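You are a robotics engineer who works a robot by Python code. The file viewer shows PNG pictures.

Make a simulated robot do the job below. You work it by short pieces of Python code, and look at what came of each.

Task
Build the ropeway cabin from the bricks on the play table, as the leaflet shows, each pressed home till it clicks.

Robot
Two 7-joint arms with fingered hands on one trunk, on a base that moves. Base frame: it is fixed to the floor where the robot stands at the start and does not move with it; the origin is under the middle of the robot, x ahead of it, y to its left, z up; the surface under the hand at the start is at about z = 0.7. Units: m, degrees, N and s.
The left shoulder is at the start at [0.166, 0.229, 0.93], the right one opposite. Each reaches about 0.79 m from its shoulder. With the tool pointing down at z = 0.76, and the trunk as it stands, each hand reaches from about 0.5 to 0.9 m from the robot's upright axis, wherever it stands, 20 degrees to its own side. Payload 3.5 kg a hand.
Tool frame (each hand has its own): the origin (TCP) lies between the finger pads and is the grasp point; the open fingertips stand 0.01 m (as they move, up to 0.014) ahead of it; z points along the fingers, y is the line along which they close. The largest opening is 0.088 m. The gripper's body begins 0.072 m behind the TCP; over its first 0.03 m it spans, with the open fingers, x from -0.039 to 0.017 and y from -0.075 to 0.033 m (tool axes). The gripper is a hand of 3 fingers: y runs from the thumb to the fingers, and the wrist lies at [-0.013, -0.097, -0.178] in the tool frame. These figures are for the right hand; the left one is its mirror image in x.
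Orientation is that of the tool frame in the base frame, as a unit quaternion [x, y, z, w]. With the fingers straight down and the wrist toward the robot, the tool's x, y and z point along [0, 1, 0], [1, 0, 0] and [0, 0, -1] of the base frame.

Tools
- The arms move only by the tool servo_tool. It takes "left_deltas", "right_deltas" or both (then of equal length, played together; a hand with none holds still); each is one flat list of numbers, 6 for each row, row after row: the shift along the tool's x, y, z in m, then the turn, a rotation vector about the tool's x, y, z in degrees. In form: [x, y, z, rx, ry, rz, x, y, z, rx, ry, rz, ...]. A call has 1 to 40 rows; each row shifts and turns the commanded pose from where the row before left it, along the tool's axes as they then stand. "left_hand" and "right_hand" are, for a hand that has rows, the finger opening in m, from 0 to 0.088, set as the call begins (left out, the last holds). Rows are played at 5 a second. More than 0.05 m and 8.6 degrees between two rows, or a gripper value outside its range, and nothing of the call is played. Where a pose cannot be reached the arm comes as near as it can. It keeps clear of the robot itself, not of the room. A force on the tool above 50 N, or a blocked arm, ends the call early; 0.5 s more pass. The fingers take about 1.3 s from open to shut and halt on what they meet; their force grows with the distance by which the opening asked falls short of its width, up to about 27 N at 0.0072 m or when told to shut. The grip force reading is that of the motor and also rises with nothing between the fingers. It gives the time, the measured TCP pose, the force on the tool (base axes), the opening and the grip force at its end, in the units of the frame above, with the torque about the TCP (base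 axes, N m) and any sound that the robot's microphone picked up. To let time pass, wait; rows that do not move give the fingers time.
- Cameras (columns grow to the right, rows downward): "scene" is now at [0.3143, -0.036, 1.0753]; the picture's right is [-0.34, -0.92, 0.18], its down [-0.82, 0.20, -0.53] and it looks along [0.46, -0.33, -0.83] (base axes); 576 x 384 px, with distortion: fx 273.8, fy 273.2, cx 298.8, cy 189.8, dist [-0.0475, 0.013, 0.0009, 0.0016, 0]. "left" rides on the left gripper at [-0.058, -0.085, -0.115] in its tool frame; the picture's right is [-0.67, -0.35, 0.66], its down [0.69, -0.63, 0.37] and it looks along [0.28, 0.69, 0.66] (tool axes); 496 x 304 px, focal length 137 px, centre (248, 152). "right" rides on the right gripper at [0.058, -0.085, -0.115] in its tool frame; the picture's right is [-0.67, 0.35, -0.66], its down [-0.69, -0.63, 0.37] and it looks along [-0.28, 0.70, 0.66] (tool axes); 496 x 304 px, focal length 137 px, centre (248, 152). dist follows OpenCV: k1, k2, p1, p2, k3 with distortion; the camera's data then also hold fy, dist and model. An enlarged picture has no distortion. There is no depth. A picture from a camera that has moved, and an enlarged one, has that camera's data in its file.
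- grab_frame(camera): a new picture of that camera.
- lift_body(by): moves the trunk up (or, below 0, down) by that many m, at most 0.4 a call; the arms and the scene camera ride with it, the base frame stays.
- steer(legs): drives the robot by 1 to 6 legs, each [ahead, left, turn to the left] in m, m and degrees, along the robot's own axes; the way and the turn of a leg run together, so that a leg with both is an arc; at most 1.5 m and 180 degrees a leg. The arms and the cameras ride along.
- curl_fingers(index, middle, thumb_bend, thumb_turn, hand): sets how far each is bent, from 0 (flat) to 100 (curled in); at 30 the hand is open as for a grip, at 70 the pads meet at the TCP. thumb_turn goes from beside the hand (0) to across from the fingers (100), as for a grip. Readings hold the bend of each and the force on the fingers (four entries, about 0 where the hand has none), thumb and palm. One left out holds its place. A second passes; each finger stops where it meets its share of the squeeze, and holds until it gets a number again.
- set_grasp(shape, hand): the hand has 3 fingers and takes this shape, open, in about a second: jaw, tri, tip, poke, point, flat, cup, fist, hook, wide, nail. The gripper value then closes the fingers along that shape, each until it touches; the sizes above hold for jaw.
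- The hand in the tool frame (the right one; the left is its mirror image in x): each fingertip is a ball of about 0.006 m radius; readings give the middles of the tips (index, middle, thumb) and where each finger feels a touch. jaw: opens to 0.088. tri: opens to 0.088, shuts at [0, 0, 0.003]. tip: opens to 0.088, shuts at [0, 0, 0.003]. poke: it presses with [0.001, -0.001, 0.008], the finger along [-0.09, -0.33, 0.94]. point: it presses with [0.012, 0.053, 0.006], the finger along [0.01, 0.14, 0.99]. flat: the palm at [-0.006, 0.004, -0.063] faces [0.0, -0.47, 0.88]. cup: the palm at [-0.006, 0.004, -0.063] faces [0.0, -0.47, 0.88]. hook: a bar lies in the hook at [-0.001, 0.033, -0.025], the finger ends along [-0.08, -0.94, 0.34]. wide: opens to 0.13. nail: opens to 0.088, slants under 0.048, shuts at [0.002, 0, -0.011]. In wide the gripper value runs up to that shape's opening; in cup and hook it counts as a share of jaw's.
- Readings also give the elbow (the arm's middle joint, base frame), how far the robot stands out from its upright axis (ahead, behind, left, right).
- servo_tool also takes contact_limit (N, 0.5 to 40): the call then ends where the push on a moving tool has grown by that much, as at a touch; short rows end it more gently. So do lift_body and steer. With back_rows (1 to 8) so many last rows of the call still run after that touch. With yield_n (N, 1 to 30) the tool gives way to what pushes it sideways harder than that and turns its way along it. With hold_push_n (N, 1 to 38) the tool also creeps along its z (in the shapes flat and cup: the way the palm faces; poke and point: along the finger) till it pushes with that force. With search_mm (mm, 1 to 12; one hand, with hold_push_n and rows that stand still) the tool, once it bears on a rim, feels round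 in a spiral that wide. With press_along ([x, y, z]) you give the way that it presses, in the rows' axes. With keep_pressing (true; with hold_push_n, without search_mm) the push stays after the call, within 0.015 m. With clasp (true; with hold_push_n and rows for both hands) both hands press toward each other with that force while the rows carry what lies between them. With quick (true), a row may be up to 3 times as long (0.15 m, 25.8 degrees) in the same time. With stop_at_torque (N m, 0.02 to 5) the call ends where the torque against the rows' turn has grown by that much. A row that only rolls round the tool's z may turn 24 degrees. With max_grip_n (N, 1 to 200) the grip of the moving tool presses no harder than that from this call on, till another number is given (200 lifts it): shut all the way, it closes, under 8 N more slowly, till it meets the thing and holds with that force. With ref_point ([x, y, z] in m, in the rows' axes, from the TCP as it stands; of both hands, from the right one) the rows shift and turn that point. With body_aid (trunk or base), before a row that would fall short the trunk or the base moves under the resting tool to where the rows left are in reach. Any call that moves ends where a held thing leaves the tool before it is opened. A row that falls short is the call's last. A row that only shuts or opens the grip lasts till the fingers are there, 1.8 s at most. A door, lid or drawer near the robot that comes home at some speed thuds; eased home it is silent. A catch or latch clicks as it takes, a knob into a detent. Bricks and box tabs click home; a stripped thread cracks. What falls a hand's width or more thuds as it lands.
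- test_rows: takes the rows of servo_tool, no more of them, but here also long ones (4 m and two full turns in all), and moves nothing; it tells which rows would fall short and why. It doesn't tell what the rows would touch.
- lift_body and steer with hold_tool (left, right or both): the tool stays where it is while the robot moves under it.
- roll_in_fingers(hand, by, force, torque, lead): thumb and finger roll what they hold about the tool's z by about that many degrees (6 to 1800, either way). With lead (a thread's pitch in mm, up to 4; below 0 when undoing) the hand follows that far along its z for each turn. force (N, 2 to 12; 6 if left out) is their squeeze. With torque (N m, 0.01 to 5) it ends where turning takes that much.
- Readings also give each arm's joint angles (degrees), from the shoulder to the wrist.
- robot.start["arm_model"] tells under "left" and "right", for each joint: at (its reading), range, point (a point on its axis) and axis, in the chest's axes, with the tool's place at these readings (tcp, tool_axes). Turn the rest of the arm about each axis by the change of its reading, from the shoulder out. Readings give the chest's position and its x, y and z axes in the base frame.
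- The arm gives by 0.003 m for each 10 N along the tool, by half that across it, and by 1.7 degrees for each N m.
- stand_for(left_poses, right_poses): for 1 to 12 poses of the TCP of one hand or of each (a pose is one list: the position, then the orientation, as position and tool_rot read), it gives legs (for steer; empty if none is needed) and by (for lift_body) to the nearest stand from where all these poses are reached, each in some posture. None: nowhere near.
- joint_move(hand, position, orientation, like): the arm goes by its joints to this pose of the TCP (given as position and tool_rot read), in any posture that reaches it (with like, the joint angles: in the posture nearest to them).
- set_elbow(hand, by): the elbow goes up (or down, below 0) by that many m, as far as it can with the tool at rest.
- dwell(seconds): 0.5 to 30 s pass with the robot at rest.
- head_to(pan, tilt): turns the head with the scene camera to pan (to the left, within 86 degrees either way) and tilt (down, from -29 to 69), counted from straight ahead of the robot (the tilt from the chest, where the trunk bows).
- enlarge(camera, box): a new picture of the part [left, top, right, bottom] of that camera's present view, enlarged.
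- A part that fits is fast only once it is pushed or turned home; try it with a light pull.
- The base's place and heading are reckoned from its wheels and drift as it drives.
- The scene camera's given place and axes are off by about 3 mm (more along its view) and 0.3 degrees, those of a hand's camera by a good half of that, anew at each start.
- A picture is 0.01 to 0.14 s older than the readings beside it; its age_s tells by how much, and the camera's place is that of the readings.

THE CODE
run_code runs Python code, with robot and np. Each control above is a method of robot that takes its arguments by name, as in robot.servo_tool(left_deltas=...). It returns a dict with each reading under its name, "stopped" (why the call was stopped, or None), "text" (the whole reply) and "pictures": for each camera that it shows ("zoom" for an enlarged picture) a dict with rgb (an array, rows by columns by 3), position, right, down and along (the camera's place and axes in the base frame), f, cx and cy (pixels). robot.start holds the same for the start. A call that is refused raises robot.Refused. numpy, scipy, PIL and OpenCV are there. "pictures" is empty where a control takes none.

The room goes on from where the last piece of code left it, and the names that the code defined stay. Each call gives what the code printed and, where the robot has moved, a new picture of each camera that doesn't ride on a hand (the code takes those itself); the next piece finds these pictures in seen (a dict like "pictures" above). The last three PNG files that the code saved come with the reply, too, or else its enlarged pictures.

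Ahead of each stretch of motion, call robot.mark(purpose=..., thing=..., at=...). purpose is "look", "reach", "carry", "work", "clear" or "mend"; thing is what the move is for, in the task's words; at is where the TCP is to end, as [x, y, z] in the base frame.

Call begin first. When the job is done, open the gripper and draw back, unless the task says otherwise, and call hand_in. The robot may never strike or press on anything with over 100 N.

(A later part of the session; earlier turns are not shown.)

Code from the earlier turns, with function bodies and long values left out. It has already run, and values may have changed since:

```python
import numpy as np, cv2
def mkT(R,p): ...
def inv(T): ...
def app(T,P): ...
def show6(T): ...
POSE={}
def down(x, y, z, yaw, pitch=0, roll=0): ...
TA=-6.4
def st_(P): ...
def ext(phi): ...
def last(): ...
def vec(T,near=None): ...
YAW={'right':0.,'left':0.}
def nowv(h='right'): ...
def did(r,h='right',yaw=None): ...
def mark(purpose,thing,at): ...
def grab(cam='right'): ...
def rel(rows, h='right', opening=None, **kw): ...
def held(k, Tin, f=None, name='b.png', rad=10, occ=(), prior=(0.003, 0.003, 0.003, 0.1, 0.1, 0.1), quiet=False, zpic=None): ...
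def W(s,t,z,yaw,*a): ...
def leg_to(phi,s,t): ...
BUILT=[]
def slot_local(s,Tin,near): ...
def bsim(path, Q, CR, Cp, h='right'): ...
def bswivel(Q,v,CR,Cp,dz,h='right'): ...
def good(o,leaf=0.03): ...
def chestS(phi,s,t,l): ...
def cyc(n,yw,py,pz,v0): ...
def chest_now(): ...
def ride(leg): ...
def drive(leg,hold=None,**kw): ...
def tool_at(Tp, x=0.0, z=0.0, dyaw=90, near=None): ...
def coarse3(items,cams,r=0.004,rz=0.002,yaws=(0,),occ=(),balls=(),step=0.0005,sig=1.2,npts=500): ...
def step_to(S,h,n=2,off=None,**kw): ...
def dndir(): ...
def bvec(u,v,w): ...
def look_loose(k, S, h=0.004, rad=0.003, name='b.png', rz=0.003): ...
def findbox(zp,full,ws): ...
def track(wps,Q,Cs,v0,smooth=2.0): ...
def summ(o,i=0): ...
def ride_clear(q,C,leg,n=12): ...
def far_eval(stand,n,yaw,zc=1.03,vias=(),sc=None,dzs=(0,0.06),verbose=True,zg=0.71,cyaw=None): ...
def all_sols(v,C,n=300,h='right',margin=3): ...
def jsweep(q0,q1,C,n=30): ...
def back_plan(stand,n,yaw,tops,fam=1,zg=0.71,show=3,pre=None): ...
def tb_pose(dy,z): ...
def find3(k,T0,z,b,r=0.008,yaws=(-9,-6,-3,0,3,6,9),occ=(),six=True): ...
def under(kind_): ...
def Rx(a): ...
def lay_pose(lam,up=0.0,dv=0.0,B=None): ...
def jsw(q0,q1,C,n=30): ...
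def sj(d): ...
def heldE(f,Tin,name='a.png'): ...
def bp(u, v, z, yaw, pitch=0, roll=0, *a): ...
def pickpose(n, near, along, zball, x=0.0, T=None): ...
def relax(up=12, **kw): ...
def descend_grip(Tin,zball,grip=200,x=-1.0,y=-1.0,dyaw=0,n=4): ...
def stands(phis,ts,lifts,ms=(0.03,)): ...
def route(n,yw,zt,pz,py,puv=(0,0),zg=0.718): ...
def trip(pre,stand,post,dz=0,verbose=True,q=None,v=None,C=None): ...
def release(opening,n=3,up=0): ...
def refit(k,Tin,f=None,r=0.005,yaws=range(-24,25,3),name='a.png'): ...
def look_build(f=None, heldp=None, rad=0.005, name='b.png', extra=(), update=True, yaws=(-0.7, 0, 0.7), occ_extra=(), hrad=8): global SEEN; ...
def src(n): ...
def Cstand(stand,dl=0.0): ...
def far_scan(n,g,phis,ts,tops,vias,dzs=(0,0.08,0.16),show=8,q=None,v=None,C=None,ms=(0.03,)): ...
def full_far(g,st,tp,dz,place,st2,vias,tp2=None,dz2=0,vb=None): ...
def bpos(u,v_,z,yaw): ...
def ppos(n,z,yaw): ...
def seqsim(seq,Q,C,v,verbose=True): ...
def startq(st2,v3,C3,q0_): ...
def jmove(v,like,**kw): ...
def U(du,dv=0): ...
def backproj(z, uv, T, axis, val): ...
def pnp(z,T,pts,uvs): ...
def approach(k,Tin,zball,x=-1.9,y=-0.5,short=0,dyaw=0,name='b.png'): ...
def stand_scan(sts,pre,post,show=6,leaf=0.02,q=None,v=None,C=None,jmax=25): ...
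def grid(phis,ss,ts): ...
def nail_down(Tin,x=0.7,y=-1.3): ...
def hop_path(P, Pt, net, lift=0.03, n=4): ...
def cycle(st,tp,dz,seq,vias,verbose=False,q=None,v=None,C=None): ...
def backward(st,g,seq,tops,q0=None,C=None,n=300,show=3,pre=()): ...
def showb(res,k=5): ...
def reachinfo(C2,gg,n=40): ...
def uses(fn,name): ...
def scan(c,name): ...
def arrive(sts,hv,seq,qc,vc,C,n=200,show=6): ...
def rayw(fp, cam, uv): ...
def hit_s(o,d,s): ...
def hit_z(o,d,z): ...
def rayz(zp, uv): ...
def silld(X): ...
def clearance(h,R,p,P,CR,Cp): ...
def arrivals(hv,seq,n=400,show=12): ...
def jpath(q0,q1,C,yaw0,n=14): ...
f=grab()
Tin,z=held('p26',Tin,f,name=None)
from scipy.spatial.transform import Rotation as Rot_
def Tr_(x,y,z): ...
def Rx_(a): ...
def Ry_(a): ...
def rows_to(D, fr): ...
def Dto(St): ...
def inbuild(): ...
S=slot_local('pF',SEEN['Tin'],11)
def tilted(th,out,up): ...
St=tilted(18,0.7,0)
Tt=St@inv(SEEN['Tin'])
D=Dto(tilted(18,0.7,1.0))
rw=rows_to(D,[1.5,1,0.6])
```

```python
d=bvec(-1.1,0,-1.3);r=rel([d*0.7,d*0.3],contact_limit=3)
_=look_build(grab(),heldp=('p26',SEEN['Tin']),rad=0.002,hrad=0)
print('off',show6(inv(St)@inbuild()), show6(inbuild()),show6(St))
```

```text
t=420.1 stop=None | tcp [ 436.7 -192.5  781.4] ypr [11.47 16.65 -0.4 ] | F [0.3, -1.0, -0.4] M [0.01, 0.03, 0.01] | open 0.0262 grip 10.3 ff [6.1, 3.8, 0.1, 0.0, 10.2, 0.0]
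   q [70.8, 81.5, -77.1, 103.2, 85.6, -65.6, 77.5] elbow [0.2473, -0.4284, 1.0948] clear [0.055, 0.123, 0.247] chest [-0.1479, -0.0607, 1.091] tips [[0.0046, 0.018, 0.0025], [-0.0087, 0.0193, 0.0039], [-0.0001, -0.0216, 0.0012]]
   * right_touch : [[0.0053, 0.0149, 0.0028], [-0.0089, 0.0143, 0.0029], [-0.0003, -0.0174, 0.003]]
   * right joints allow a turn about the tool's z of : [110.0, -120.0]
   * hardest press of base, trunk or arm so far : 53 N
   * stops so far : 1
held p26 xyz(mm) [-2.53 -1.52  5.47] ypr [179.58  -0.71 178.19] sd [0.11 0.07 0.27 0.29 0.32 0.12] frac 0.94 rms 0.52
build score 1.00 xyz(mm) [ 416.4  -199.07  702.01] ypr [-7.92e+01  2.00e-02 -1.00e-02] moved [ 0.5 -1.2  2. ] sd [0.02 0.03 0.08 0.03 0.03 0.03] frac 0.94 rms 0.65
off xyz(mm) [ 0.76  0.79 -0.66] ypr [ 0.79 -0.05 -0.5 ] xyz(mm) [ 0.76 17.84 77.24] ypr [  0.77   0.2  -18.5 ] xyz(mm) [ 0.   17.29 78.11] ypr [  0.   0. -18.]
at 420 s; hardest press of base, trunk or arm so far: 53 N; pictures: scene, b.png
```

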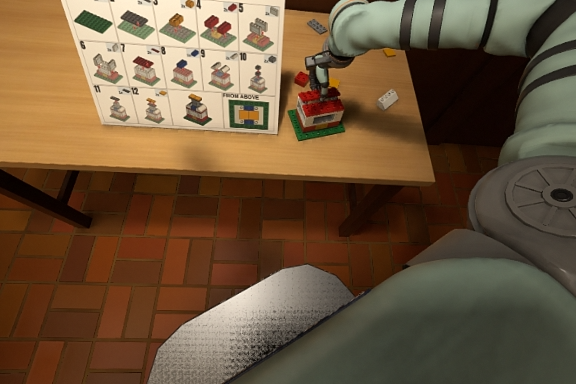

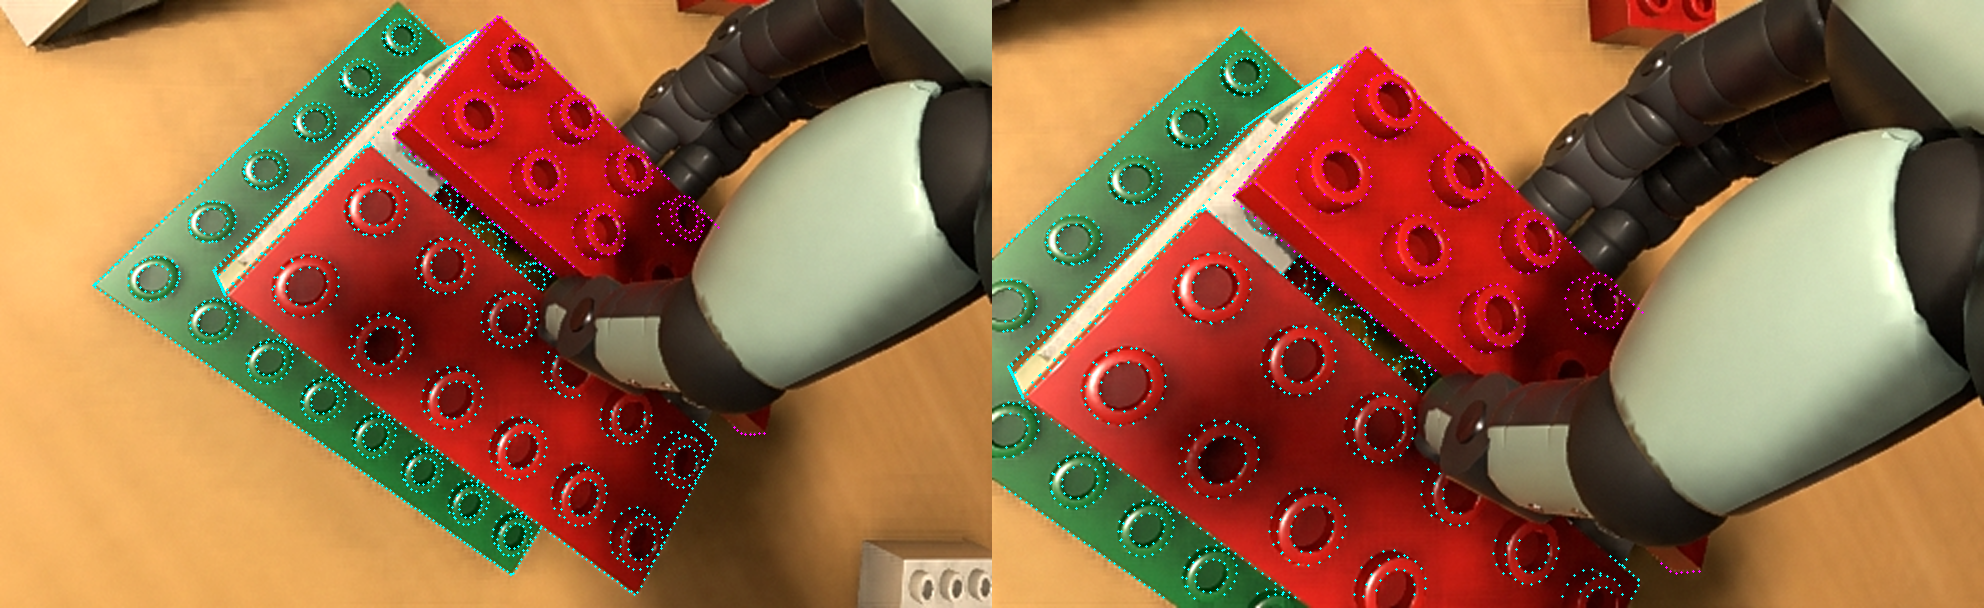

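```python
r=rel([(0,0,0)]*3+[bvec(0,0,3),bvec(0,0,5)],opening=0.05)
f=grab();_=look_build(f,rad=0.002,occ_extra=[('p26',POSE['base']@Tr_(0,1,4)@S)],name=None)
Tw=SEEN['Tw'];Bw=SEEN['B']
Tn,z=held('p26',SEEN['Bt']@Tr_(0.7,1.2,4)@S,f,rad=6)
print(show6(inv(SEEN['Bt'])@Tn))
```

```text
t=422.6 stop=None | tcp [ 436.2 -191.   790. ] ypr [11.47 16.65 -0.4 ] | F [0.3, 0.3, -0.9] M [0.01, -0.03, 0.01] | open 0.0501 grip 0.0 ff [0.0, 0.0, 0.0, 0.1, 0.0, 0.0]
   q [71.5, 82.2, -76.8, 103.9, 86.6, -66.6, 77.6] elbow [0.2427, -0.4265, 1.0976] clear [0.053, 0.131, 0.247] chest [-0.148, -0.0606, 1.091] tips [[0.0042, 0.0306, 0.0042], [-0.009, 0.0307, 0.0044], [0.0006, -0.0322, 0.0023]]
   * right joints allow a turn about the tool's z of : [110.0, -120.0]
   * hardest press of base, trunk or arm so far : 53 N
   * stops so far : 1
build score 0.54 xyz(mm) [ 413.14 -197.95  701.33] ypr [-80.     0.17  -0.61] moved [-3.3  1.1  1.3] sd [0.09 0.07 0.17 0.07 0.12 0.08] frac 0.53 rms 0.92
held p26 xyz(mm) [-2.45 -0.76 16.13] ypr [ 179.84    0.53 -164.75] sd [0.11 0.07 0.29 0.44 0.42 0.15] frac 0.95 rms 0.55
xyz(mm) [ 0.29 16.57 75.12] ypr [ 1.63 -1.06 -0.8 ]
at 423 s; hardest press of base, trunk or arm so far: 53 N; pictures: scene, b.png
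```

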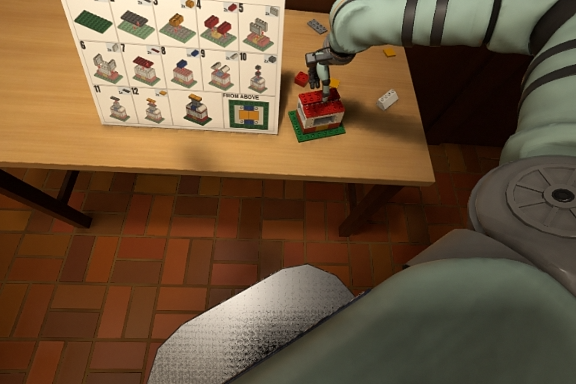

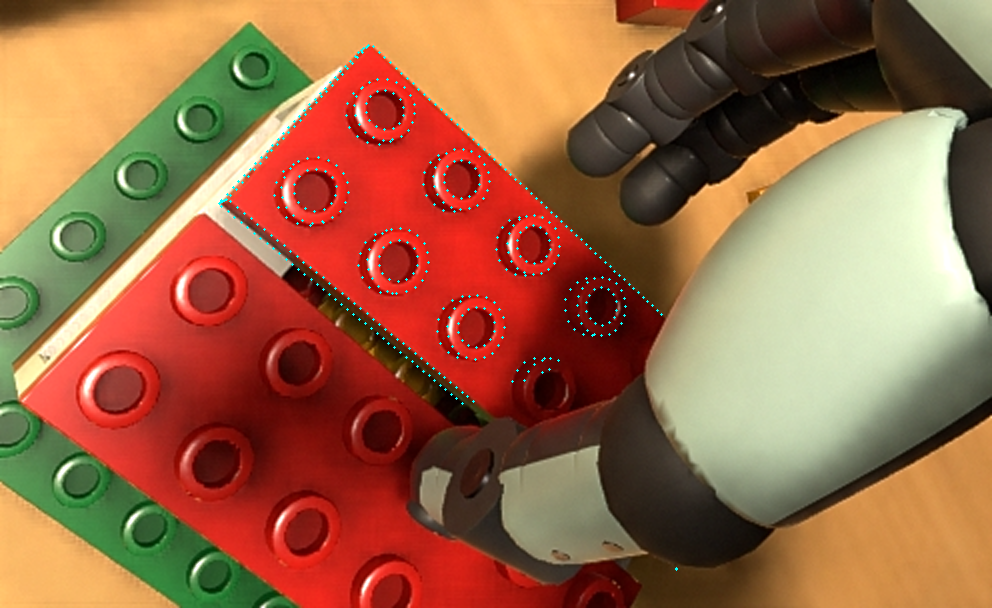

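```python
Tpw=Tw@Tn
_=look_build(f,rad=0.007,occ_extra=[('p26',Tpw)],yaws=(-2,-1,0,1,2),name='a.png')
Tn,z=held('p26',Tn,f,rad=3)
Pb=inv(SEEN['Bt'])@Tn;print(show6(Pb))
```

```text
build score 0.99 xyz(mm) [ 411.21 -198.13  701.58] ypr [-7.953e+01  2.000e-01  1.000e-02] moved [-1.9 -0.2  1.6] sd [0.04 0.05 0.12 0.05 0.04 0.04] frac 0.94 rms 0.62
held p26 xyz(mm) [-2.49 -0.8  16.12] ypr [ 179.93    0.65 -164.74] sd [0.11 0.07 0.29 0.42 0.42 0.15] frac 0.95 rms 0.56
xyz(mm) [ 0.62 19.27 74.71] ypr [ 1.13 -1.21 -1.41]
at 423 s; hardest press of base, trunk or arm so far: 53 N; pictures: a.png, b.png
```

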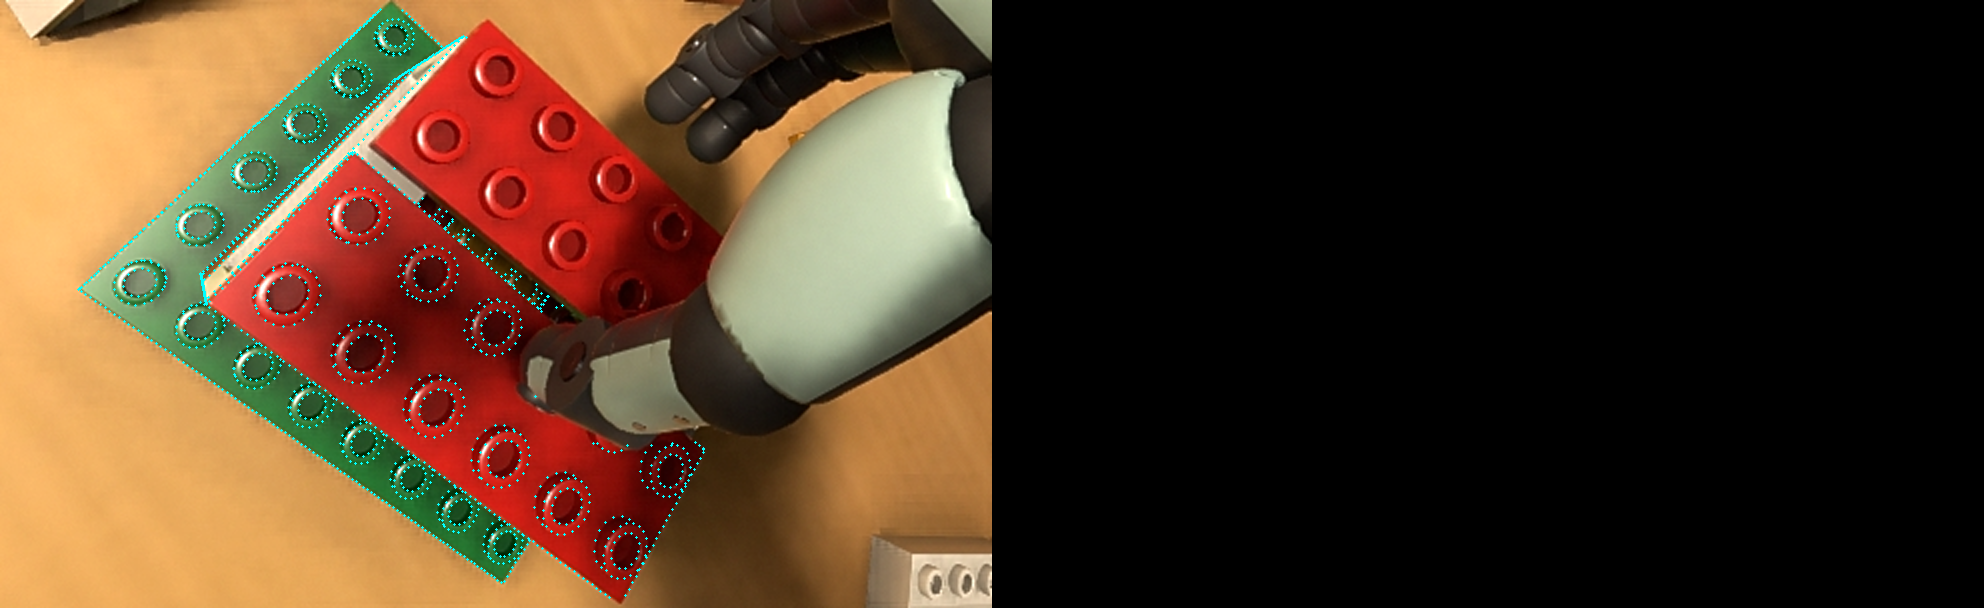

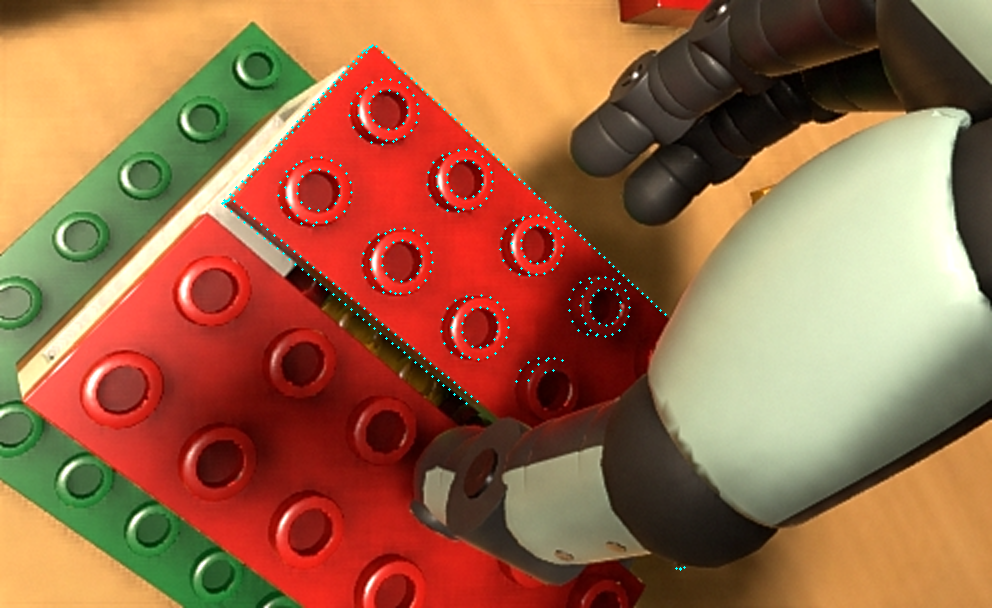

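```python
def toolB(u,v_,z,dyaw=0,pitch=0,roll=0):
    # tool pose in the build frame: fingers down, tool y along +v (dyaw turns it)
    return down(u/1000,v_/1000,z/1000,90+dyaw,pitch,roll)
def goB(poses,frs,**kw):
    prev=inv(SEEN['Bt']);rw=[]
    for T,fr in zip(poses,frs): rw+=rows_to(inv(prev)@T,fr);prev=T
    r=rel(rw,**kw);SEEN['Bt']=inv(prev);return r
print(show6(inv(SEEN['Bt'])))
Ts=toolB(-0.5,1.8,82.5,0,-3)
for t in [(0.005,0.040,0.003),(-0.009,0.040,0.0035),(0,-0.040,0.0015)]: print((app(Ts,t)*1000).round(1))
mark('work','red 2x6 plate',bpos(0,2,82,0)[:3])
r=goB([toolB(-0.5,6,96,0,2),Ts],[[1,1,1],[1,1,0.6]],opening=0.082)
f=grab();_=look_build(f,rad=0.003,occ_extra=[('p26',POSE['base']@Pb)],name=None)
Tn,z=held('p26',SEEN['Bt']@Pb,f,rad=3);Pb=inv(SEEN['Bt'])@Tn;print(show6(Pb))
for t in last()['right_fingertips']: print((app(inv(SEEN['Bt']),t)*1000).round(1))
```

```text
xyz(mm) [-2.12 24.62 89.89] ypr [-179.12    0.61 -163.34]
[-5.5 41.9 81.6]
[ 8.5 41.9 81.1]
[ -0.5 -38.1  78.9]
t=424.3 stop=None | tcp [ 413.9 -196.7  782.7] ypr [10.56 -3.19  0.09] | F [0.5, 1.0, 0.8] M [-0.03, 0.0, 0.03] | open 0.0785 grip 0.0 ff [0.1, 0.1, 0.1, 0.0, 0.0, 0.1]
   q [59.6, 88.2, -74.3, 121.6, 46.6, -62.4, 106.9] elbow [0.2164, -0.4645, 1.0936] clear [0.065, 0.129, 0.254] chest [-0.1482, -0.0608, 1.091] tips [[0.0049, 0.0473, 0.0029], [-0.0089, 0.0472, 0.0029], [0.0001, -0.0477, 0.0021]]
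   * right joints allow a turn about the tool's z of : [50.0, -30.0]
   * hardest press of base, trunk or arm so far : 53 N
   * stops so far : 1
build score 1.06 xyz(mm) [ 413.15 -198.8   700.29] ypr [-79.46   0.18  -0.08] moved [ 1.9 -0.7  0.3] sd [0.07 0.05 0.12 0.05 0.05 0.04] frac 0.96 rms 0.59
held p26 xyz(mm) [-0.97 16.96 10.01] ypr [1.7851e+02 1.3000e-01 1.7619e+02] sd [0.24 0.06 0.24 0.25 0.26 0.21] frac 0.89 rms 0.62
xyz(mm) [ 0.54 19.39 74.73] ypr [ 1.25 -0.33 -0.28]
[-5.2 49.3 83.7]
[ 8.6 49.1 83.7]
[ -0.8 -45.6  78.6]
at 424 s; hardest press of base, trunk or arm so far: 53 N; pictures: scene, b.png
```

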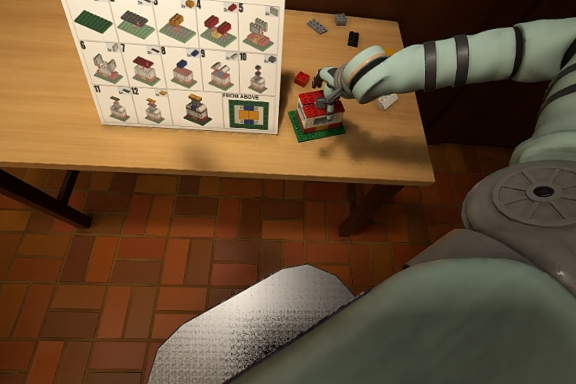

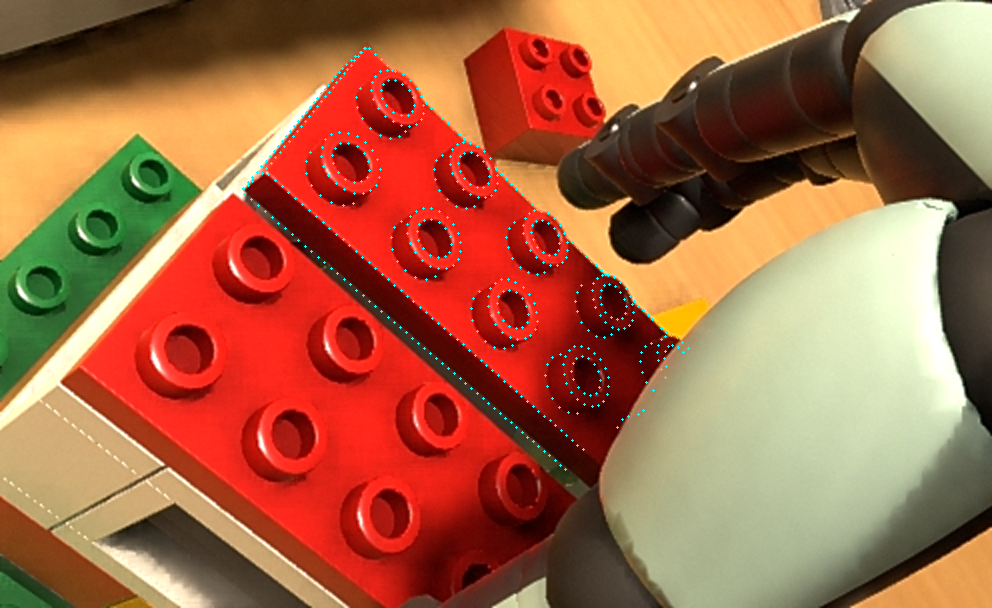

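```python
d=bvec(0,0,-4.8);r=rel([d*0.65,d*0.35])
r=rel([(0,0,0)]*4,opening=0.0,max_grip_n=2.5)
f=grab();_=look_build(f,rad=0.003,occ_extra=[('p26',POSE['base']@Pb)],name=None)
Tn,z=held('p26',SEEN['Bt']@Tr_(0.5,0,4)@S,f,rad=6);Pb=inv(SEEN['Bt'])@Tn;print(show6(Pb))
for t in last()['right_fingertips']: print((app(inv(SEEN['Bt']),t)*1000).round(1))
```

```text
t=425.0 stop=None | tcp [ 414.9 -196.9  776.4] ypr [10.4  -3.19  0.09] | F [0.3, 0.8, -0.6] M [-0.02, 0.02, -0.03] | open 0.0785 grip 0.1 ff [0.0, 0.1, 0.0, 0.0, 0.0, 0.0]
   q [59.1, 87.5, -74.4, 121.0, 45.9, -62.2, 107.1] elbow [0.2153, -0.4603, 1.0886] clear [0.066, 0.123, 0.254] chest [-0.1481, -0.0608, 1.091] tips [[0.0049, 0.0473, 0.0029], [-0.0089, 0.0472, 0.0029], [0.0001, -0.0477, 0.0021]]
   * right joints allow a turn about the tool's z of : [50.0, -30.0]
   * hardest press of base, trunk or arm so far : 53 N
   * stops so far : 1
t=430.7 stop=None | tcp [ 414.2 -197.3  777.9] ypr [10.31 -3.18  0.09] | F [0.0, 0.4, 0.7] M [-0.02, 0.03, 0.0] | open 0.0609 grip 2.8 ff [1.7, 0.8, 0.1, 0.1, 2.5, 0.1]
   q [59.0, 87.5, -74.4, 121.1, 45.7, -62.3, 107.3] elbow [0.2153, -0.4603, 1.0886] clear [0.066, 0.124, 0.254] chest [-0.1483, -0.0608, 1.091] tips [[0.0054, 0.0331, 0.0029], [-0.0095, 0.0336, 0.0032], [0.0, -0.0403, 0.0029]]
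   * left_mean force : [-0.13, 0.03, -0.07]
   * right_mean force : [0.03, -0.05, 0.4]
   * right_touch : [[0.0049, 0.0285, 0.0026], [-0.0091, 0.0297, 0.004], [-0.0008, -0.0348, 0.0026]]
   * right joints allow a turn about the tool's z of : [50.0, -30.0]
   * hardest press of base, trunk or arm so far : 53 N
   * stops so far : 1
build score 1.06 xyz(mm) [ 410.61 -199.02  699.21] ypr [-79.43   0.2   -0.16] moved [-2.5 -0.2 -0.8] sd [0.08 0.04 0.13 0.05 0.05 0.04] frac 0.96 rms 0.64
held p26 xyz(mm) [-0.49 12.1   4.2 ] ypr [-179.84    0.23  177.85] sd [0.25 0.07 0.25 0.28 0.28 0.24] frac 0.88 rms 0.57
xyz(mm) [-0.16 15.52 74.9 ] ypr [-0.28 -0.39  1.33]
[-6.  36.4 77.5]
[ 8.9 36.9 77.2]
[ -0.7 -36.9  73. ]
at 434 s; hardest press of base, trunk or arm so far: 53 N; pictures: scene, b.png
```

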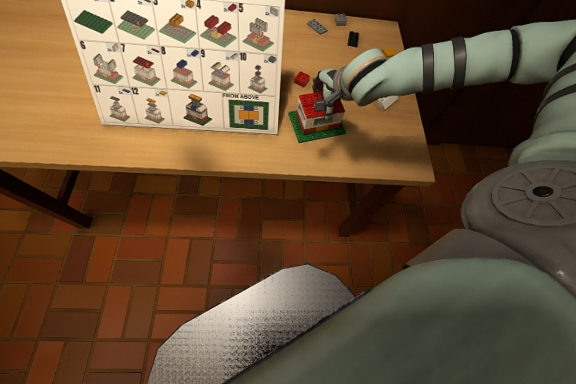

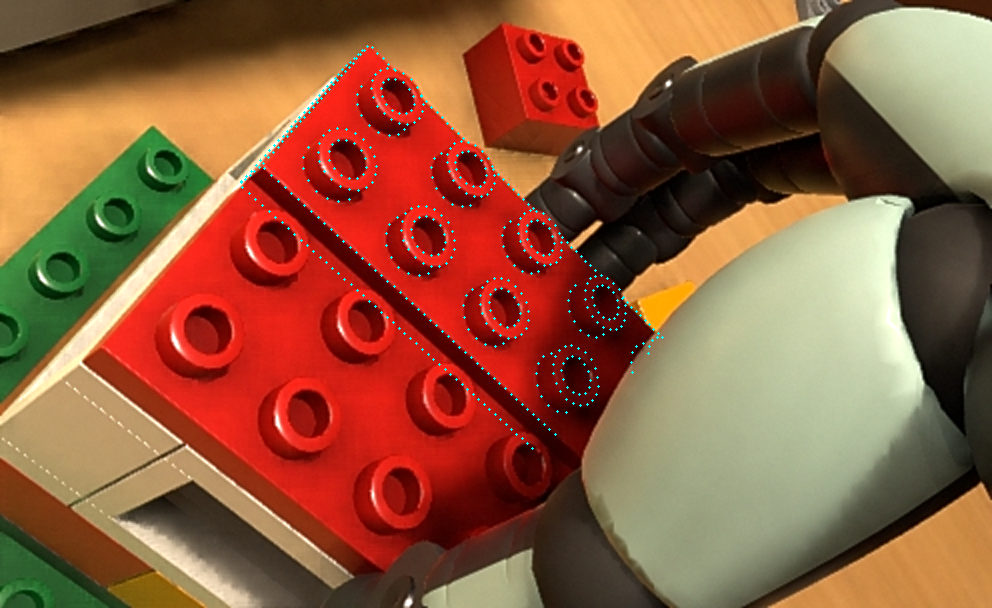

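```python
T_=inv(SEEN['Bt']);u0,v0,z0=T_[:3,3]*1000
r=goB([toolB(u0,v0,z0+0.3,0,-3),toolB(u0,v0+1,z0+19,0,-1)],[[1,1],[1,1]],opening=0.074,max_grip_n=200)
r=goB([toolB(-1.5,16,101,0,0),toolB(-1.5,16,97,0,0)],[[1,1,1],[1,1,1]],opening=0.003)
f=grab();_=look_build(f,rad=0.003,occ_extra=[('p26',POSE['base']@Pb)],name=None)
Tn,z=held('p26',SEEN['Bt']@Pb,f,rad=4);Pb=inv(SEEN['Bt'])@Tn;print(show6(Pb))
for t in last()['right_fingertips']: print((app(inv(SEEN['Bt']),t)*1000).round(1))
```

```text
t=436.8 stop=None | tcp [ 413.9 -198.3  796.8] ypr [10.31 -0.62  0.51] | F [0.0, 0.6, 0.0] M [0.04, 0.01, -0.02] | open 0.0734 grip 0.0 ff [0.0, 0.0, 0.0, 0.0, 0.0, 0.0]
   q [62.1, 89.5, -73.8, 121.4, 53.8, -62.2, 102.4] elbow [0.2147, -0.4638, 1.1037] clear [0.067, 0.143, 0.254] chest [-0.1482, -0.0608, 1.091] tips [[0.0053, 0.0426, 0.0036], [-0.0091, 0.0431, 0.0029], [0.0, -0.0429, 0.0025]]
   * right joints allow a turn about the tool's z of : [50.0, -30.0]
   * hardest press of base, trunk or arm so far : 53 N
   * stops so far : 1
t=438.5 stop=None | tcp [ 426.  -195.5  796.1] ypr [10.3  -0.02  0.16] | F [0.2, 0.1, -0.3] M [-0.03, -0.02, -0.02] | open 0.0329 grip 0.1 ff [0.0, 0.0, 0.0, 0.0, 0.0, 0.0]
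   q [63.4, 87.8, -73.8, 118.2, 56.8, -62.0, 99.2] elbow [0.2234, -0.4557, 1.0987] clear [0.063, 0.142, 0.253] chest [-0.1481, -0.0607, 1.091] tips [[0.0045, 0.0184, 0.0033], [-0.009, 0.0205, 0.0041], [-0.0005, -0.0266, 0.0036]]
   * right joints allow a turn about the tool's z of : [60.0, -30.0]
   * hardest press of base, trunk or arm so far : 53 N
   * stops so far : 1
build score 1.04 xyz(mm) [ 411.38 -197.36  699.69] ypr [-79.5    0.23  -0.15] moved [ 0.8  1.7 -0.3] sd [0.05 0.05 0.11 0.05 0.04 0.03] frac 0.94 rms 0.66
held p26 xyz(mm) [-1.63 -1.27 22.59] ypr [-179.94    0.41 -179.06] sd [0.23 0.07 0.35 0.37 0.39 0.21] frac 0.8 rms 0.58
xyz(mm) [-0.17 15.76 74.61] ypr [-0.12 -0.51  1.14]
[-6.3 35.4 94. ]
[ 7.2 37.5 93.2]
[-1.4 -9.6 93.5]
at 439 s; hardest press of base, trunk or arm so far: 53 N; pictures: scene, b.png
```

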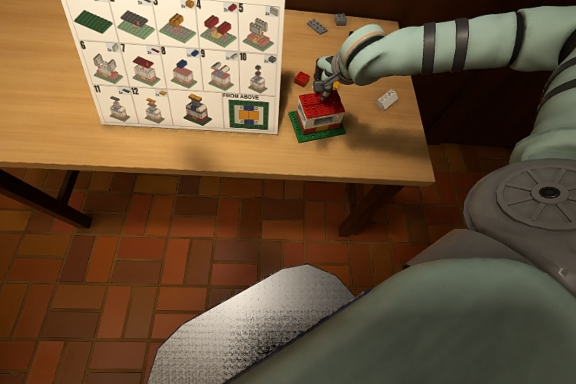

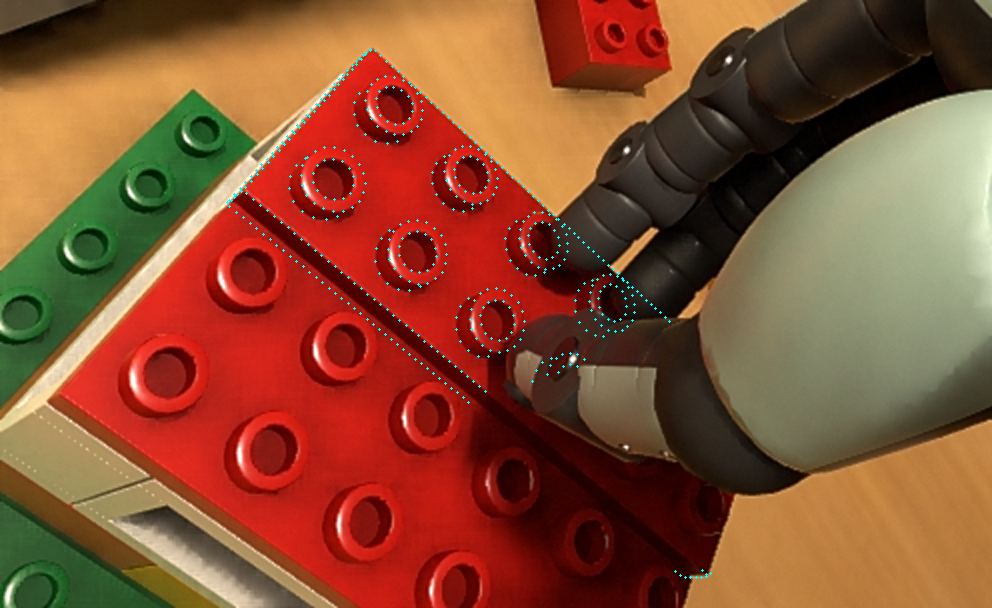

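```python
dn=np.r_[dndir(),0,0,0]
r=rel([dn*3]*7,opening=0.003,contact_limit=30)
f=grab();_=look_build(f,rad=0.003,occ_extra=[('p26',POSE['base']@Pb)],name=None)
Tn,z=held('p26',SEEN['Bt']@S,f,rad=6);Pb=inv(SEEN['Bt'])@Tn;print(show6(Pb))
```

```text
t=441.6 stop=stopped in row 7 (right hand): the force on the tool changed by as much as was asked; the commanded pose now lies on the row's line, as far along as the tool got | tcp [ 429.6 -193.4  789.7] ypr [10.3  -0.06  0.65] | F [1.5, -0.1, 2.3] M [0.05, -0.05, -0.01] | open 0.0041 grip 12.5 ff [0.1, 0.0, 0.0, 0.0, 0.1, 0.1]
   q [62.2, 87.1, -73.4, 117.3, 55.2, -61.1, 99.5] elbow [0.2197, -0.4569, 1.0921] clear [0.062, 0.136, 0.253] chest [-0.1482, -0.0602, 1.0907] tips [[0.0033, 0.0044, 0.0015], [-0.0092, 0.003, 0.0016], [-0.0005, -0.0025, -0.0008]]
   * right joints allow a turn about the tool's z of : [60.0, -30.0]
   * heard : click
   * hardest press of base, trunk or arm so far : 53 N
   * stops so far : 1
   * stopped in row 7 (right hand) : the force on the tool changed by as much as was asked; the commanded pose now lies on the row's line, as far along as the tool got
build score 1.02 xyz(mm) [ 409.39 -200.18  700.02] ypr [-7.957e+01  1.000e-02 -2.700e-01] moved [-2.  -2.8  0. ] sd [0.05 0.05 0.11 0.05 0.04 0.03] frac 0.93 rms 0.68
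held p26 xyz(mm) [-2.46 -3.65 19.57] ypr [179.96   0.88 179.08] sd [0.2  0.07 0.31 0.37 0.36 0.2 ] frac 0.87 rms 0.56
xyz(mm) [-0.08 15.97 70.6 ] ypr [-0.11 -0.48 -0.48]
at 442 s; hardest press of base, trunk or arm so far: 53 N; pictures: scene, b.png
```

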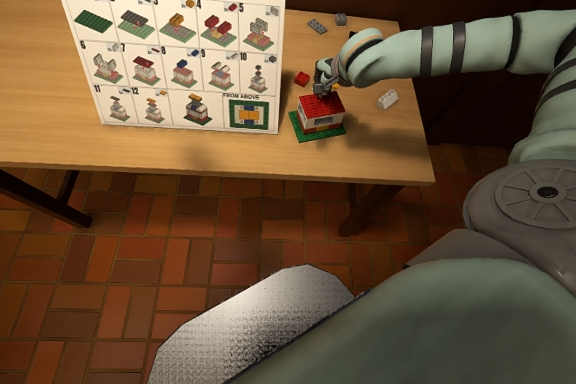

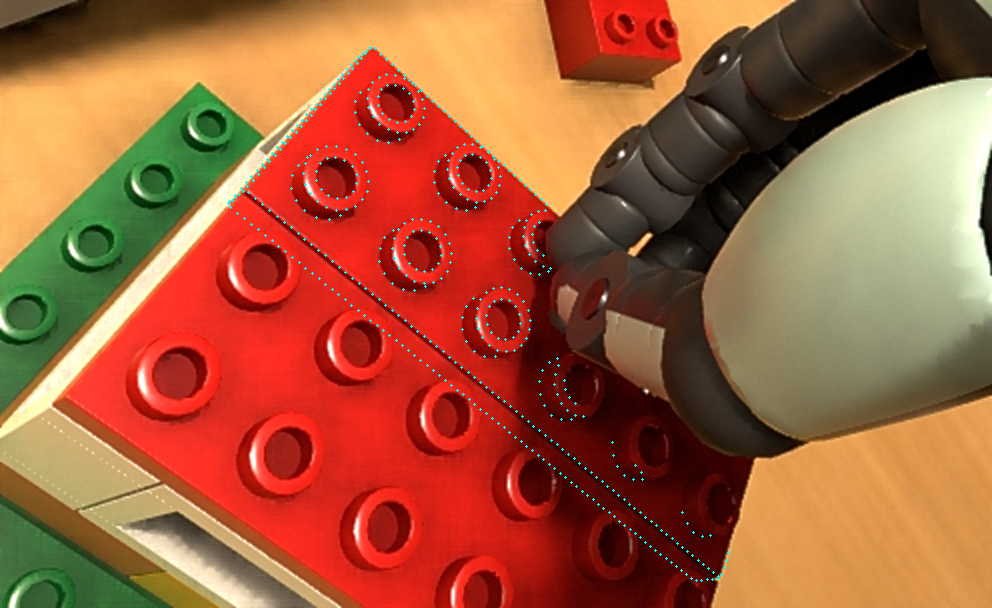

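```python
BUILT.append('pF')
print(st_(POSE['blue'][:3,3]),TA)
g=pickpose('blue',91,True,0.014);print(g)
def plan_far(g,sts,tops,q0,C,v0,n=150,show=6,pre=(),leafmin=0.03,zup=0.77):
    res=[]
    for st in sts:
        leg=leg_to(*st);M=ride(leg);C2=M@C
        qq,a,P=all_sols(g,C2,n=n,margin=10);m=(a>leafmin)&(qq[:,0]>-30)&(qq[:,0]<140);Q0=qq[m]
        if not len(Q0): continue
        keep=[]
        for i in range(len(Q0)):
            if not any(np.abs(Q0[i]-Q0[j]).max()<10 for j in keep): keep.append(i)
        Q0=Q0[keep];N=len(Q0);Cs=np.repeat(C2[None],N,0)
        for tp in tops:
            top=np.array(W(*tp,0,0));wps=[(g[0],g[1],zup,g[3])]+list(pre)+[top];o,p=track(wps,Q0,Cs,g)
            sc=np.minimum(o['leaf'],0.05)+np.minimum(o['tab'],0.045)+0.001*np.minimum(o['mar'],15)-10*np.maximum(o['err']-0.001,0)-0.0004*o['jump']+0.0005*np.minimum(o['j4'],20)-0.00005*np.abs(o['Q']-q0).max(1)
            for i in np.argsort(-sc)[:2]:
                if o['leaf'][i]<leafmin or o['err'][i]>0.002: continue
                js=jsw(q0,o['Q'][i],C);rc=ride_clear(o['Q'][i],C,leg,n=10)
                s_=sc[i]-2*max(0,0.04-js['leaf'])-2*max(0,0.04-rc[0])-2*max(0,0.04-rc[1])-2*max(0,0.022-rc[2])-0.0002*js['tilt']-0.01*js['len']-0.015*np.hypot(leg[0],leg[1])-0.0001*abs(leg[2])-js['dip']
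                res.append(dict(sc=s_,st=st,tp=tp,top=top,leg=leg,carry=vec(inv(M)@down(*top),tp[3]-leg[2]),q=o['Q'][i],qg=Q0[i],txt=summ(o,i),js=js,rc=rc,wps=wps))
    res.sort(key=lambda x:-x['sc'])
    for x in res[:show]: print(round(x['sc'],3),x['st'],x['tp'],x['txt'],'\n    grasp',x['qg'].round(0),'ride',x['rc'],'\n    ',sj(x['js']))
    return res
C,q=chest_now();v=nowv()
o,p=track([(v[0],v[1]-0.02,0.86,v[3])],q[None],C[None],v);q1=o['Q'][0];print(summ(o))
sts=[(ph,round(-(ext(ph)+0.03),3),t) for ph in (40,50,60,72) for t in (0.36,0.44,0.52)]
res=plan_far(g,sts,[(0.38,0.47,0.90,90),(0.38,0.47,0.97,90),(0.40,0.42,0.86,85),(0.38,0.47,1.02,80)],q1,C,p[-1])
```

```text
[0.35503649 0.49917136 0.7       ] -6.4
[ 6.35447269e-01 -1.98425624e-02  7.17000000e-01  9.15611261e+01
  0.00000000e+00  0.00000000e+00]
err 0.000 leaf 0.064 self 0.253 wall 0.145 mar 50 j4 22 jump 5 q [ 69.  97. -71. 122.  69. -62.  91.] elbow z 1.14
0.105 (40, np.float64(-0.263), 0.44) (0.4, 0.42, 0.86, 85) err 0.000 leaf 0.054 self 0.214 wall 0.072 mar 40 j4 53 jump 4 q [ 23.  70.   4.  89. 124. -93. -20.] elbow z 0.98 
    grasp [ 26.  50.  -8.  85. 104. -83. -30.] ride [0.062 0.085 0.03 ] 
     leaf 0.054 tab 0.206 self 0.249 zmin 0.860 dip 0.000 dev 0.019 tilt 13.098 dq 110.912 len 0.089
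0.103 (50, np.float64(-0.258), 0.44) (0.4, 0.42, 0.86, 85) err 0.000 leaf 0.054 self 0.200 wall 0.072 mar 40 j4 46 jump 5 q [   1.   63.   32.   95.  124. -102.  -16.] elbow z 0.96 
    grasp [  9.  44.  16.  93. 102. -93. -28.] ride [0.081 0.085 0.03 ] 
     leaf 0.052 tab 0.205 self 0.245 zmin 0.860 dip 0.000 dev 0.013 tilt 11.270 dq 107.241 len 0.199
0.103 (50, np.float64(-0.258), 0.36) (0.4, 0.42, 0.86, 85) err 0.000 leaf 0.054 self 0.198 wall 0.072 mar 48 j4 48 jump 5 q [ 15.  63.  19.  94. 116. -98.  -9.] elbow z 0.95 
    grasp [ 20.  44.   5.  88.  96. -88. -23.] ride [0.075 0.085 0.03 ] 
     leaf 0.039 tab 0.206 self 0.242 zmin 0.860 dip 0.000 dev 0.027 tilt 9.871 dq 100.434 len 0.148
0.1 (60, np.float64(-0.254), 0.36) (0.4, 0.42, 0.86, 85) err 0.000 leaf 0.054 self 0.246 wall 0.072 mar 26 j4 41 jump 6 q [ 44. 121. -74. 101. -20.  39.  83.] elbow z 1.21 
    grasp [ 41.  96. -74.  97. -33.  21.  95.] ride [0.081 0.085 0.03 ] 
     leaf 0.080 tab 0.206 self 0.246 zmin 0.860 dip 0.000 dev 0.069 tilt 18.573 dq 101.347 len 0.261
0.1 (50, np.float64(-0.258), 0.44) (0.4, 0.42, 0.86, 85) err 0.000 leaf 0.050 self 0.177 wall 0.072 mar 42 j4 46 jump 5 q [   6.   57.   36.   95.  122. -114.  -10.] elbow z 0.93 
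    grasp [  12.   36.   24.   93.   99. -105.  -26.] ride [0.081 0.085 0.03 ] 
     leaf 0.038 tab 0.205 self 0.232 zmin 0.860 dip 0.000 dev 0.029 tilt 10.565 dq 106.754 len 0.232
0.1 (60, np.float64(-0.254), 0.36) (0.4, 0.42, 0.86, 85) err 0.000 leaf 0.054 self 0.248 wall 0.072 mar 26 j4 41 jump 5 q [ 59. 121. -87. 101. -27.  40.  88.] elbow z 1.20 
    grasp [ 51.  97. -85.  97. -24.  20.  88.] ride [0.081 0.085 0.03 ] 
     leaf 0.080 tab 0.206 self 0.248 zmin 0.860 dip 0.000 dev 0.076 tilt 20.478 dq 102.117 len 0.274
at 442 s; hardest press of base, trunk or arm so far: 53 N; pictures: none, as the robot has not moved
```

```python
def both(g,gp,sts,vias,n=120,show=6,C=None,leafmin=0.03):
    C_,q_=chest_now();C=C_ if C is None else C;res=[]
    for st in sts:
        leg=leg_to(*st) if st is not None else [0,0,0];C2=ride(leg)@C
        qq,a,P=all_sols(g,C2,n=n,margin=8);Q0=qq[(a>leafmin)&(qq[:,0]>-40)&(qq[:,0]<140)]
        keep=[]
        for i in range(len(Q0)):
            if not any(np.abs(Q0[i]-Q0[j]).max()<8 for j in keep): keep.append(i)
        if not keep: continue
        Q0=Q0[keep];Cs=np.repeat(C2[None],len(Q0),0)
        for k_,via in enumerate(vias):
            o,p=track(list(via)+[tuple(gp)],Q0,Cs,g)
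            sc=np.minimum(o['leaf'],0.045)+np.minimum(o['tab'],0.04)+np.minimum(o['self'],0.04)+0.001*np.minimum(o['mar'],15)-10*np.maximum(o['err']-0.001,0)-0.0004*o['jump']+0.0005*np.minimum(o['j4'],20)-0.01*np.hypot(leg[0],leg[1])
            i=np.argmax(sc);res.append(dict(sc=sc[i],st=st,via=k_,qg=Q0[i],txt=summ(o,i),leg=leg,C=C2,qe=o['Q'][i]))
    res.sort(key=lambda x:-x['sc'])
    for x in res[:show]: print(round(x['sc'],3),x['st'],x['via'],'grasp',x['qg'].round(0),x['txt'])
    return res
gp=np.array(bpos(0,0,94,10.5)+(0,0))
vias=[[(g[0],g[1],0.77,g[3]),W(0.37,0.40,0.82,88),W(0.30,0.28,0.85,55),bpos(5,5,140,12)]]
sts=[None]+grid((20,30,40),(-0.27,-0.31,-0.35,-0.39),(0.34,0.40,0.46,0.52))
res2=both(g,gp,sts,vias)
```

```text
0.115 (30, -0.31, 0.52) 0 grasp [ 43.  52. -24.  64. 117. -83. -47.] err 0.000 leaf 0.035 self 0.202 wall 0.074 mar 9 j4 1 jump 19 q [-49.  67.  28. 142.  49. -58.  69.] elbow z 1.06
0.114 (40, -0.35, 0.34) 0 grasp [ 58.  42. -28.  40. 111. -78. -48.] err 0.002 leaf 0.040 self 0.186 wall 0.074 mar 13 j4 1 jump 25 q [-53. 125.  23. 142.  38. -67. 146.] elbow z 1.19
0.113 (40, -0.35, 0.46) 0 grasp [ 41.  54. -17.  56. 116. -84. -48.] err 0.000 leaf 0.032 self 0.215 wall 0.074 mar 10 j4 2 jump 19 q [-49.  63.  29. 142.  49. -64.  76.] elbow z 1.04
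0.111 (20, -0.31, 0.46) 0 grasp [ 66.  33. -41.  41. 116. -80. -52.] err 0.001 leaf 0.030 self 0.183 wall 0.074 mar 40 j4 1 jump 23 q [ -2.  62.  -4. 143.  57. -91.  77.] elbow z 0.94
0.007 (40, -0.35, 0.4) 0 grasp [ 56.  57. -49.  51. -85.  67.  90.] err 0.011 leaf 0.040 self 0.205 wall 0.074 mar 1 j4 1 jump 28 q [-33. 140. -15. 143.   9. -55. 171.] elbow z 1.25
-0.035 (20, -0.27, 0.52) 0 grasp [ 61.  52. -58.  67. -89.  66.  94.] err 0.016 leaf 0.046 self 0.179 wall 0.074 mar 1 j4 1 jump 26 q [-37. 145. -12. 143.  -9. -51. 171.] elbow z 1.25
at 442 s; hardest press of base, trunk or arm so far: 53 N; pictures: none, as the robot has not moved
```

```python
x=res[0];print(x['leg'],x['carry'].round(3),st_(x['carry'][:3]).round(3))
pth,Qj=jpath(q1,x['q'],C,p[-1][3] if False else v[3],n=14)
o=bsim(pth,q1[None],C[None,:3,:3],C[None,:3,3]);print('jpath',summ(o))
for via in ([(v[0],v[1]-0.005,0.83,v[3]+5)],[(v[0],v[1]-0.02,0.84,v[3]+5)]):
    o,p=track(via+[tuple(x['carry'])],q[None],C[None],v);print('rows',summ(o))
    M=ride(x['leg']);C2=M@C;print(ride_clear(o['Q'][0],C,x['leg'],n=10))
    for dz in (0,-0.05,-0.1):
        Q=bswivel(o['Q'],x['top'],C2[None,:3,:3],C2[None,:3,3],dz) if dz else o['Q']
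        o2,p2=track([(g[0],g[1],0.77,g[3]),tuple(g)],Q,C2[None],x['top']);print('   ',dz,summ(o2))
        o3,p3=track(x['wps'],o2['Q'],C2[None],g);print('      up',summ(o3))
        o4,p4=track([bpos(5,5,140,12),tuple(gp)],o3['Q'],C[None],x['carry']);print('      back',summ(o4))
```

```text
[0.19909272682213006, -0.04121702527672687, 10.380137364250578] [ 0.45  -0.279  0.86  74.62   0.     0.   ] [0.199 0.221 0.86 ]
jpath err 0.001 leaf 0.054 self 0.250 wall 0.206 mar 13 j4 24 jump 13 q [ 57.  98. -63.  91. 151. -55. -49.] elbow z 1.13
rows err 0.000 leaf 0.061 self 0.253 wall 0.146 mar 12 j4 25 jump 24 q [ 63.  99. -71.  91. 152. -54. -51.] elbow z 1.14
[0.062 0.085 0.03 ]
    0 err 0.000 leaf 0.052 self 0.250 wall 0.063 mar 13 j4 51 jump 5 q [ 58.  78. -75.  87. 137. -38. -56.] elbow z 1.05
      up err 0.000 leaf 0.054 self 0.250 wall 0.072 mar 12 j4 51 jump 5 q [ 63.  99. -71.  91. 152. -54. -51.] elbow z 1.14
      back err 0.000 leaf 0.068 self 0.253 wall 0.140 mar 13 j4 21 jump 25 q [ 67.  90. -80. 122.  54. -61. 104.] elbow z 1.11
    -0.05 err 0.000 leaf 0.052 self 0.245 wall 0.063 mar 25 j4 52 jump 6 q [ 36.  70. -39.  86. 118. -56. -40.] elbow z 0.98
      up err 0.000 leaf 0.054 self 0.246 wall 0.072 mar 24 j4 52 jump 6 q [ 32.  91. -29.  89. 140. -65. -38.] elbow z 1.09
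      back err 0.000 leaf 0.068 self 0.257 wall 0.140 mar 25 j4 22 jump 22 q [ 38.  84. -44. 121.  59. -71.  94.] elbow z 1.05
    -0.1 err 0.000 leaf 0.052 self 0.232 wall 0.063 mar 34 j4 53 jump 5 q [ 29.  61. -22.  85. 110. -69. -34.] elbow z 0.94
      up err 0.000 leaf 0.054 self 0.234 wall 0.072 mar 33 j4 53 jump 5 q [ 24.  81. -10.  89. 131. -77. -28.] elbow z 1.04
      back err 0.000 leaf 0.068 self 0.254 wall 0.140 mar 35 j4 22 jump 18 q [ 28.  77. -29. 121.  60. -78.  88.] elbow z 1.01
rows err 0.000 leaf 0.064 self 0.253 wall 0.146 mar 12 j4 25 jump 24 q [ 63.  99. -71.  91. 152. -54. -51.] elbow z 1.14
[0.062 0.085 0.03 ]
    0 err 0.000 leaf 0.052 self 0.250 wall 0.063 mar 13 j4 51 jump 5 q [ 58.  78. -75.  87. 137. -38. -56.] elbow z 1.05
      up err 0.000 leaf 0.054 self 0.250 wall 0.072 mar 12 j4 51 jump 5 q [ 63.  99. -71.  91. 152. -54. -51.] elbow z 1.14
      back err 0.000 leaf 0.068 self 0.253 wall 0.140 mar 14 j4 21 jump 25 q [ 67.  90. -80. 122.  54. -61. 103.] elbow z 1.11
    -0.05 err 0.000 leaf 0.052 self 0.245 wall 0.063 mar 25 j4 52 jump 6 q [ 36.  70. -39.  86. 118. -56. -40.] elbow z 0.98
      up err 0.000 leaf 0.054 self 0.246 wall 0.072 mar 24 j4 52 jump 6 q [ 32.  91. -29.  89. 140. -65. -38.] elbow z 1.09
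      back err 0.000 leaf 0.068 self 0.257 wall 0.140 mar 25 j4 22 jump 22 q [ 38.  84. -44. 121.  59. -71.  94.] elbow z 1.05
    -0.1 err 0.000 leaf 0.052 self 0.232 wall 0.063 mar 35 j4 53 jump 5 q [ 29.  61. -22.  85. 110. -69. -34.] elbow z 0.94
      up err 0.000 leaf 0.054 self 0.234 wall 0.072 mar 33 j4 53 jump 5 q [ 24.  81. -10.  89. 131. -77. -28.] elbow z 1.04
      back err 0.000 leaf 0.068 self 0.254 wall 0.140 mar 35 j4 22 jump 18 q [ 28.  77. -29. 121.  60. -78.  88.] elbow z 1.01
at 442 s; hardest press of base, trunk or arm so far: 53 N; pictures: none, as the robot has not moved
```

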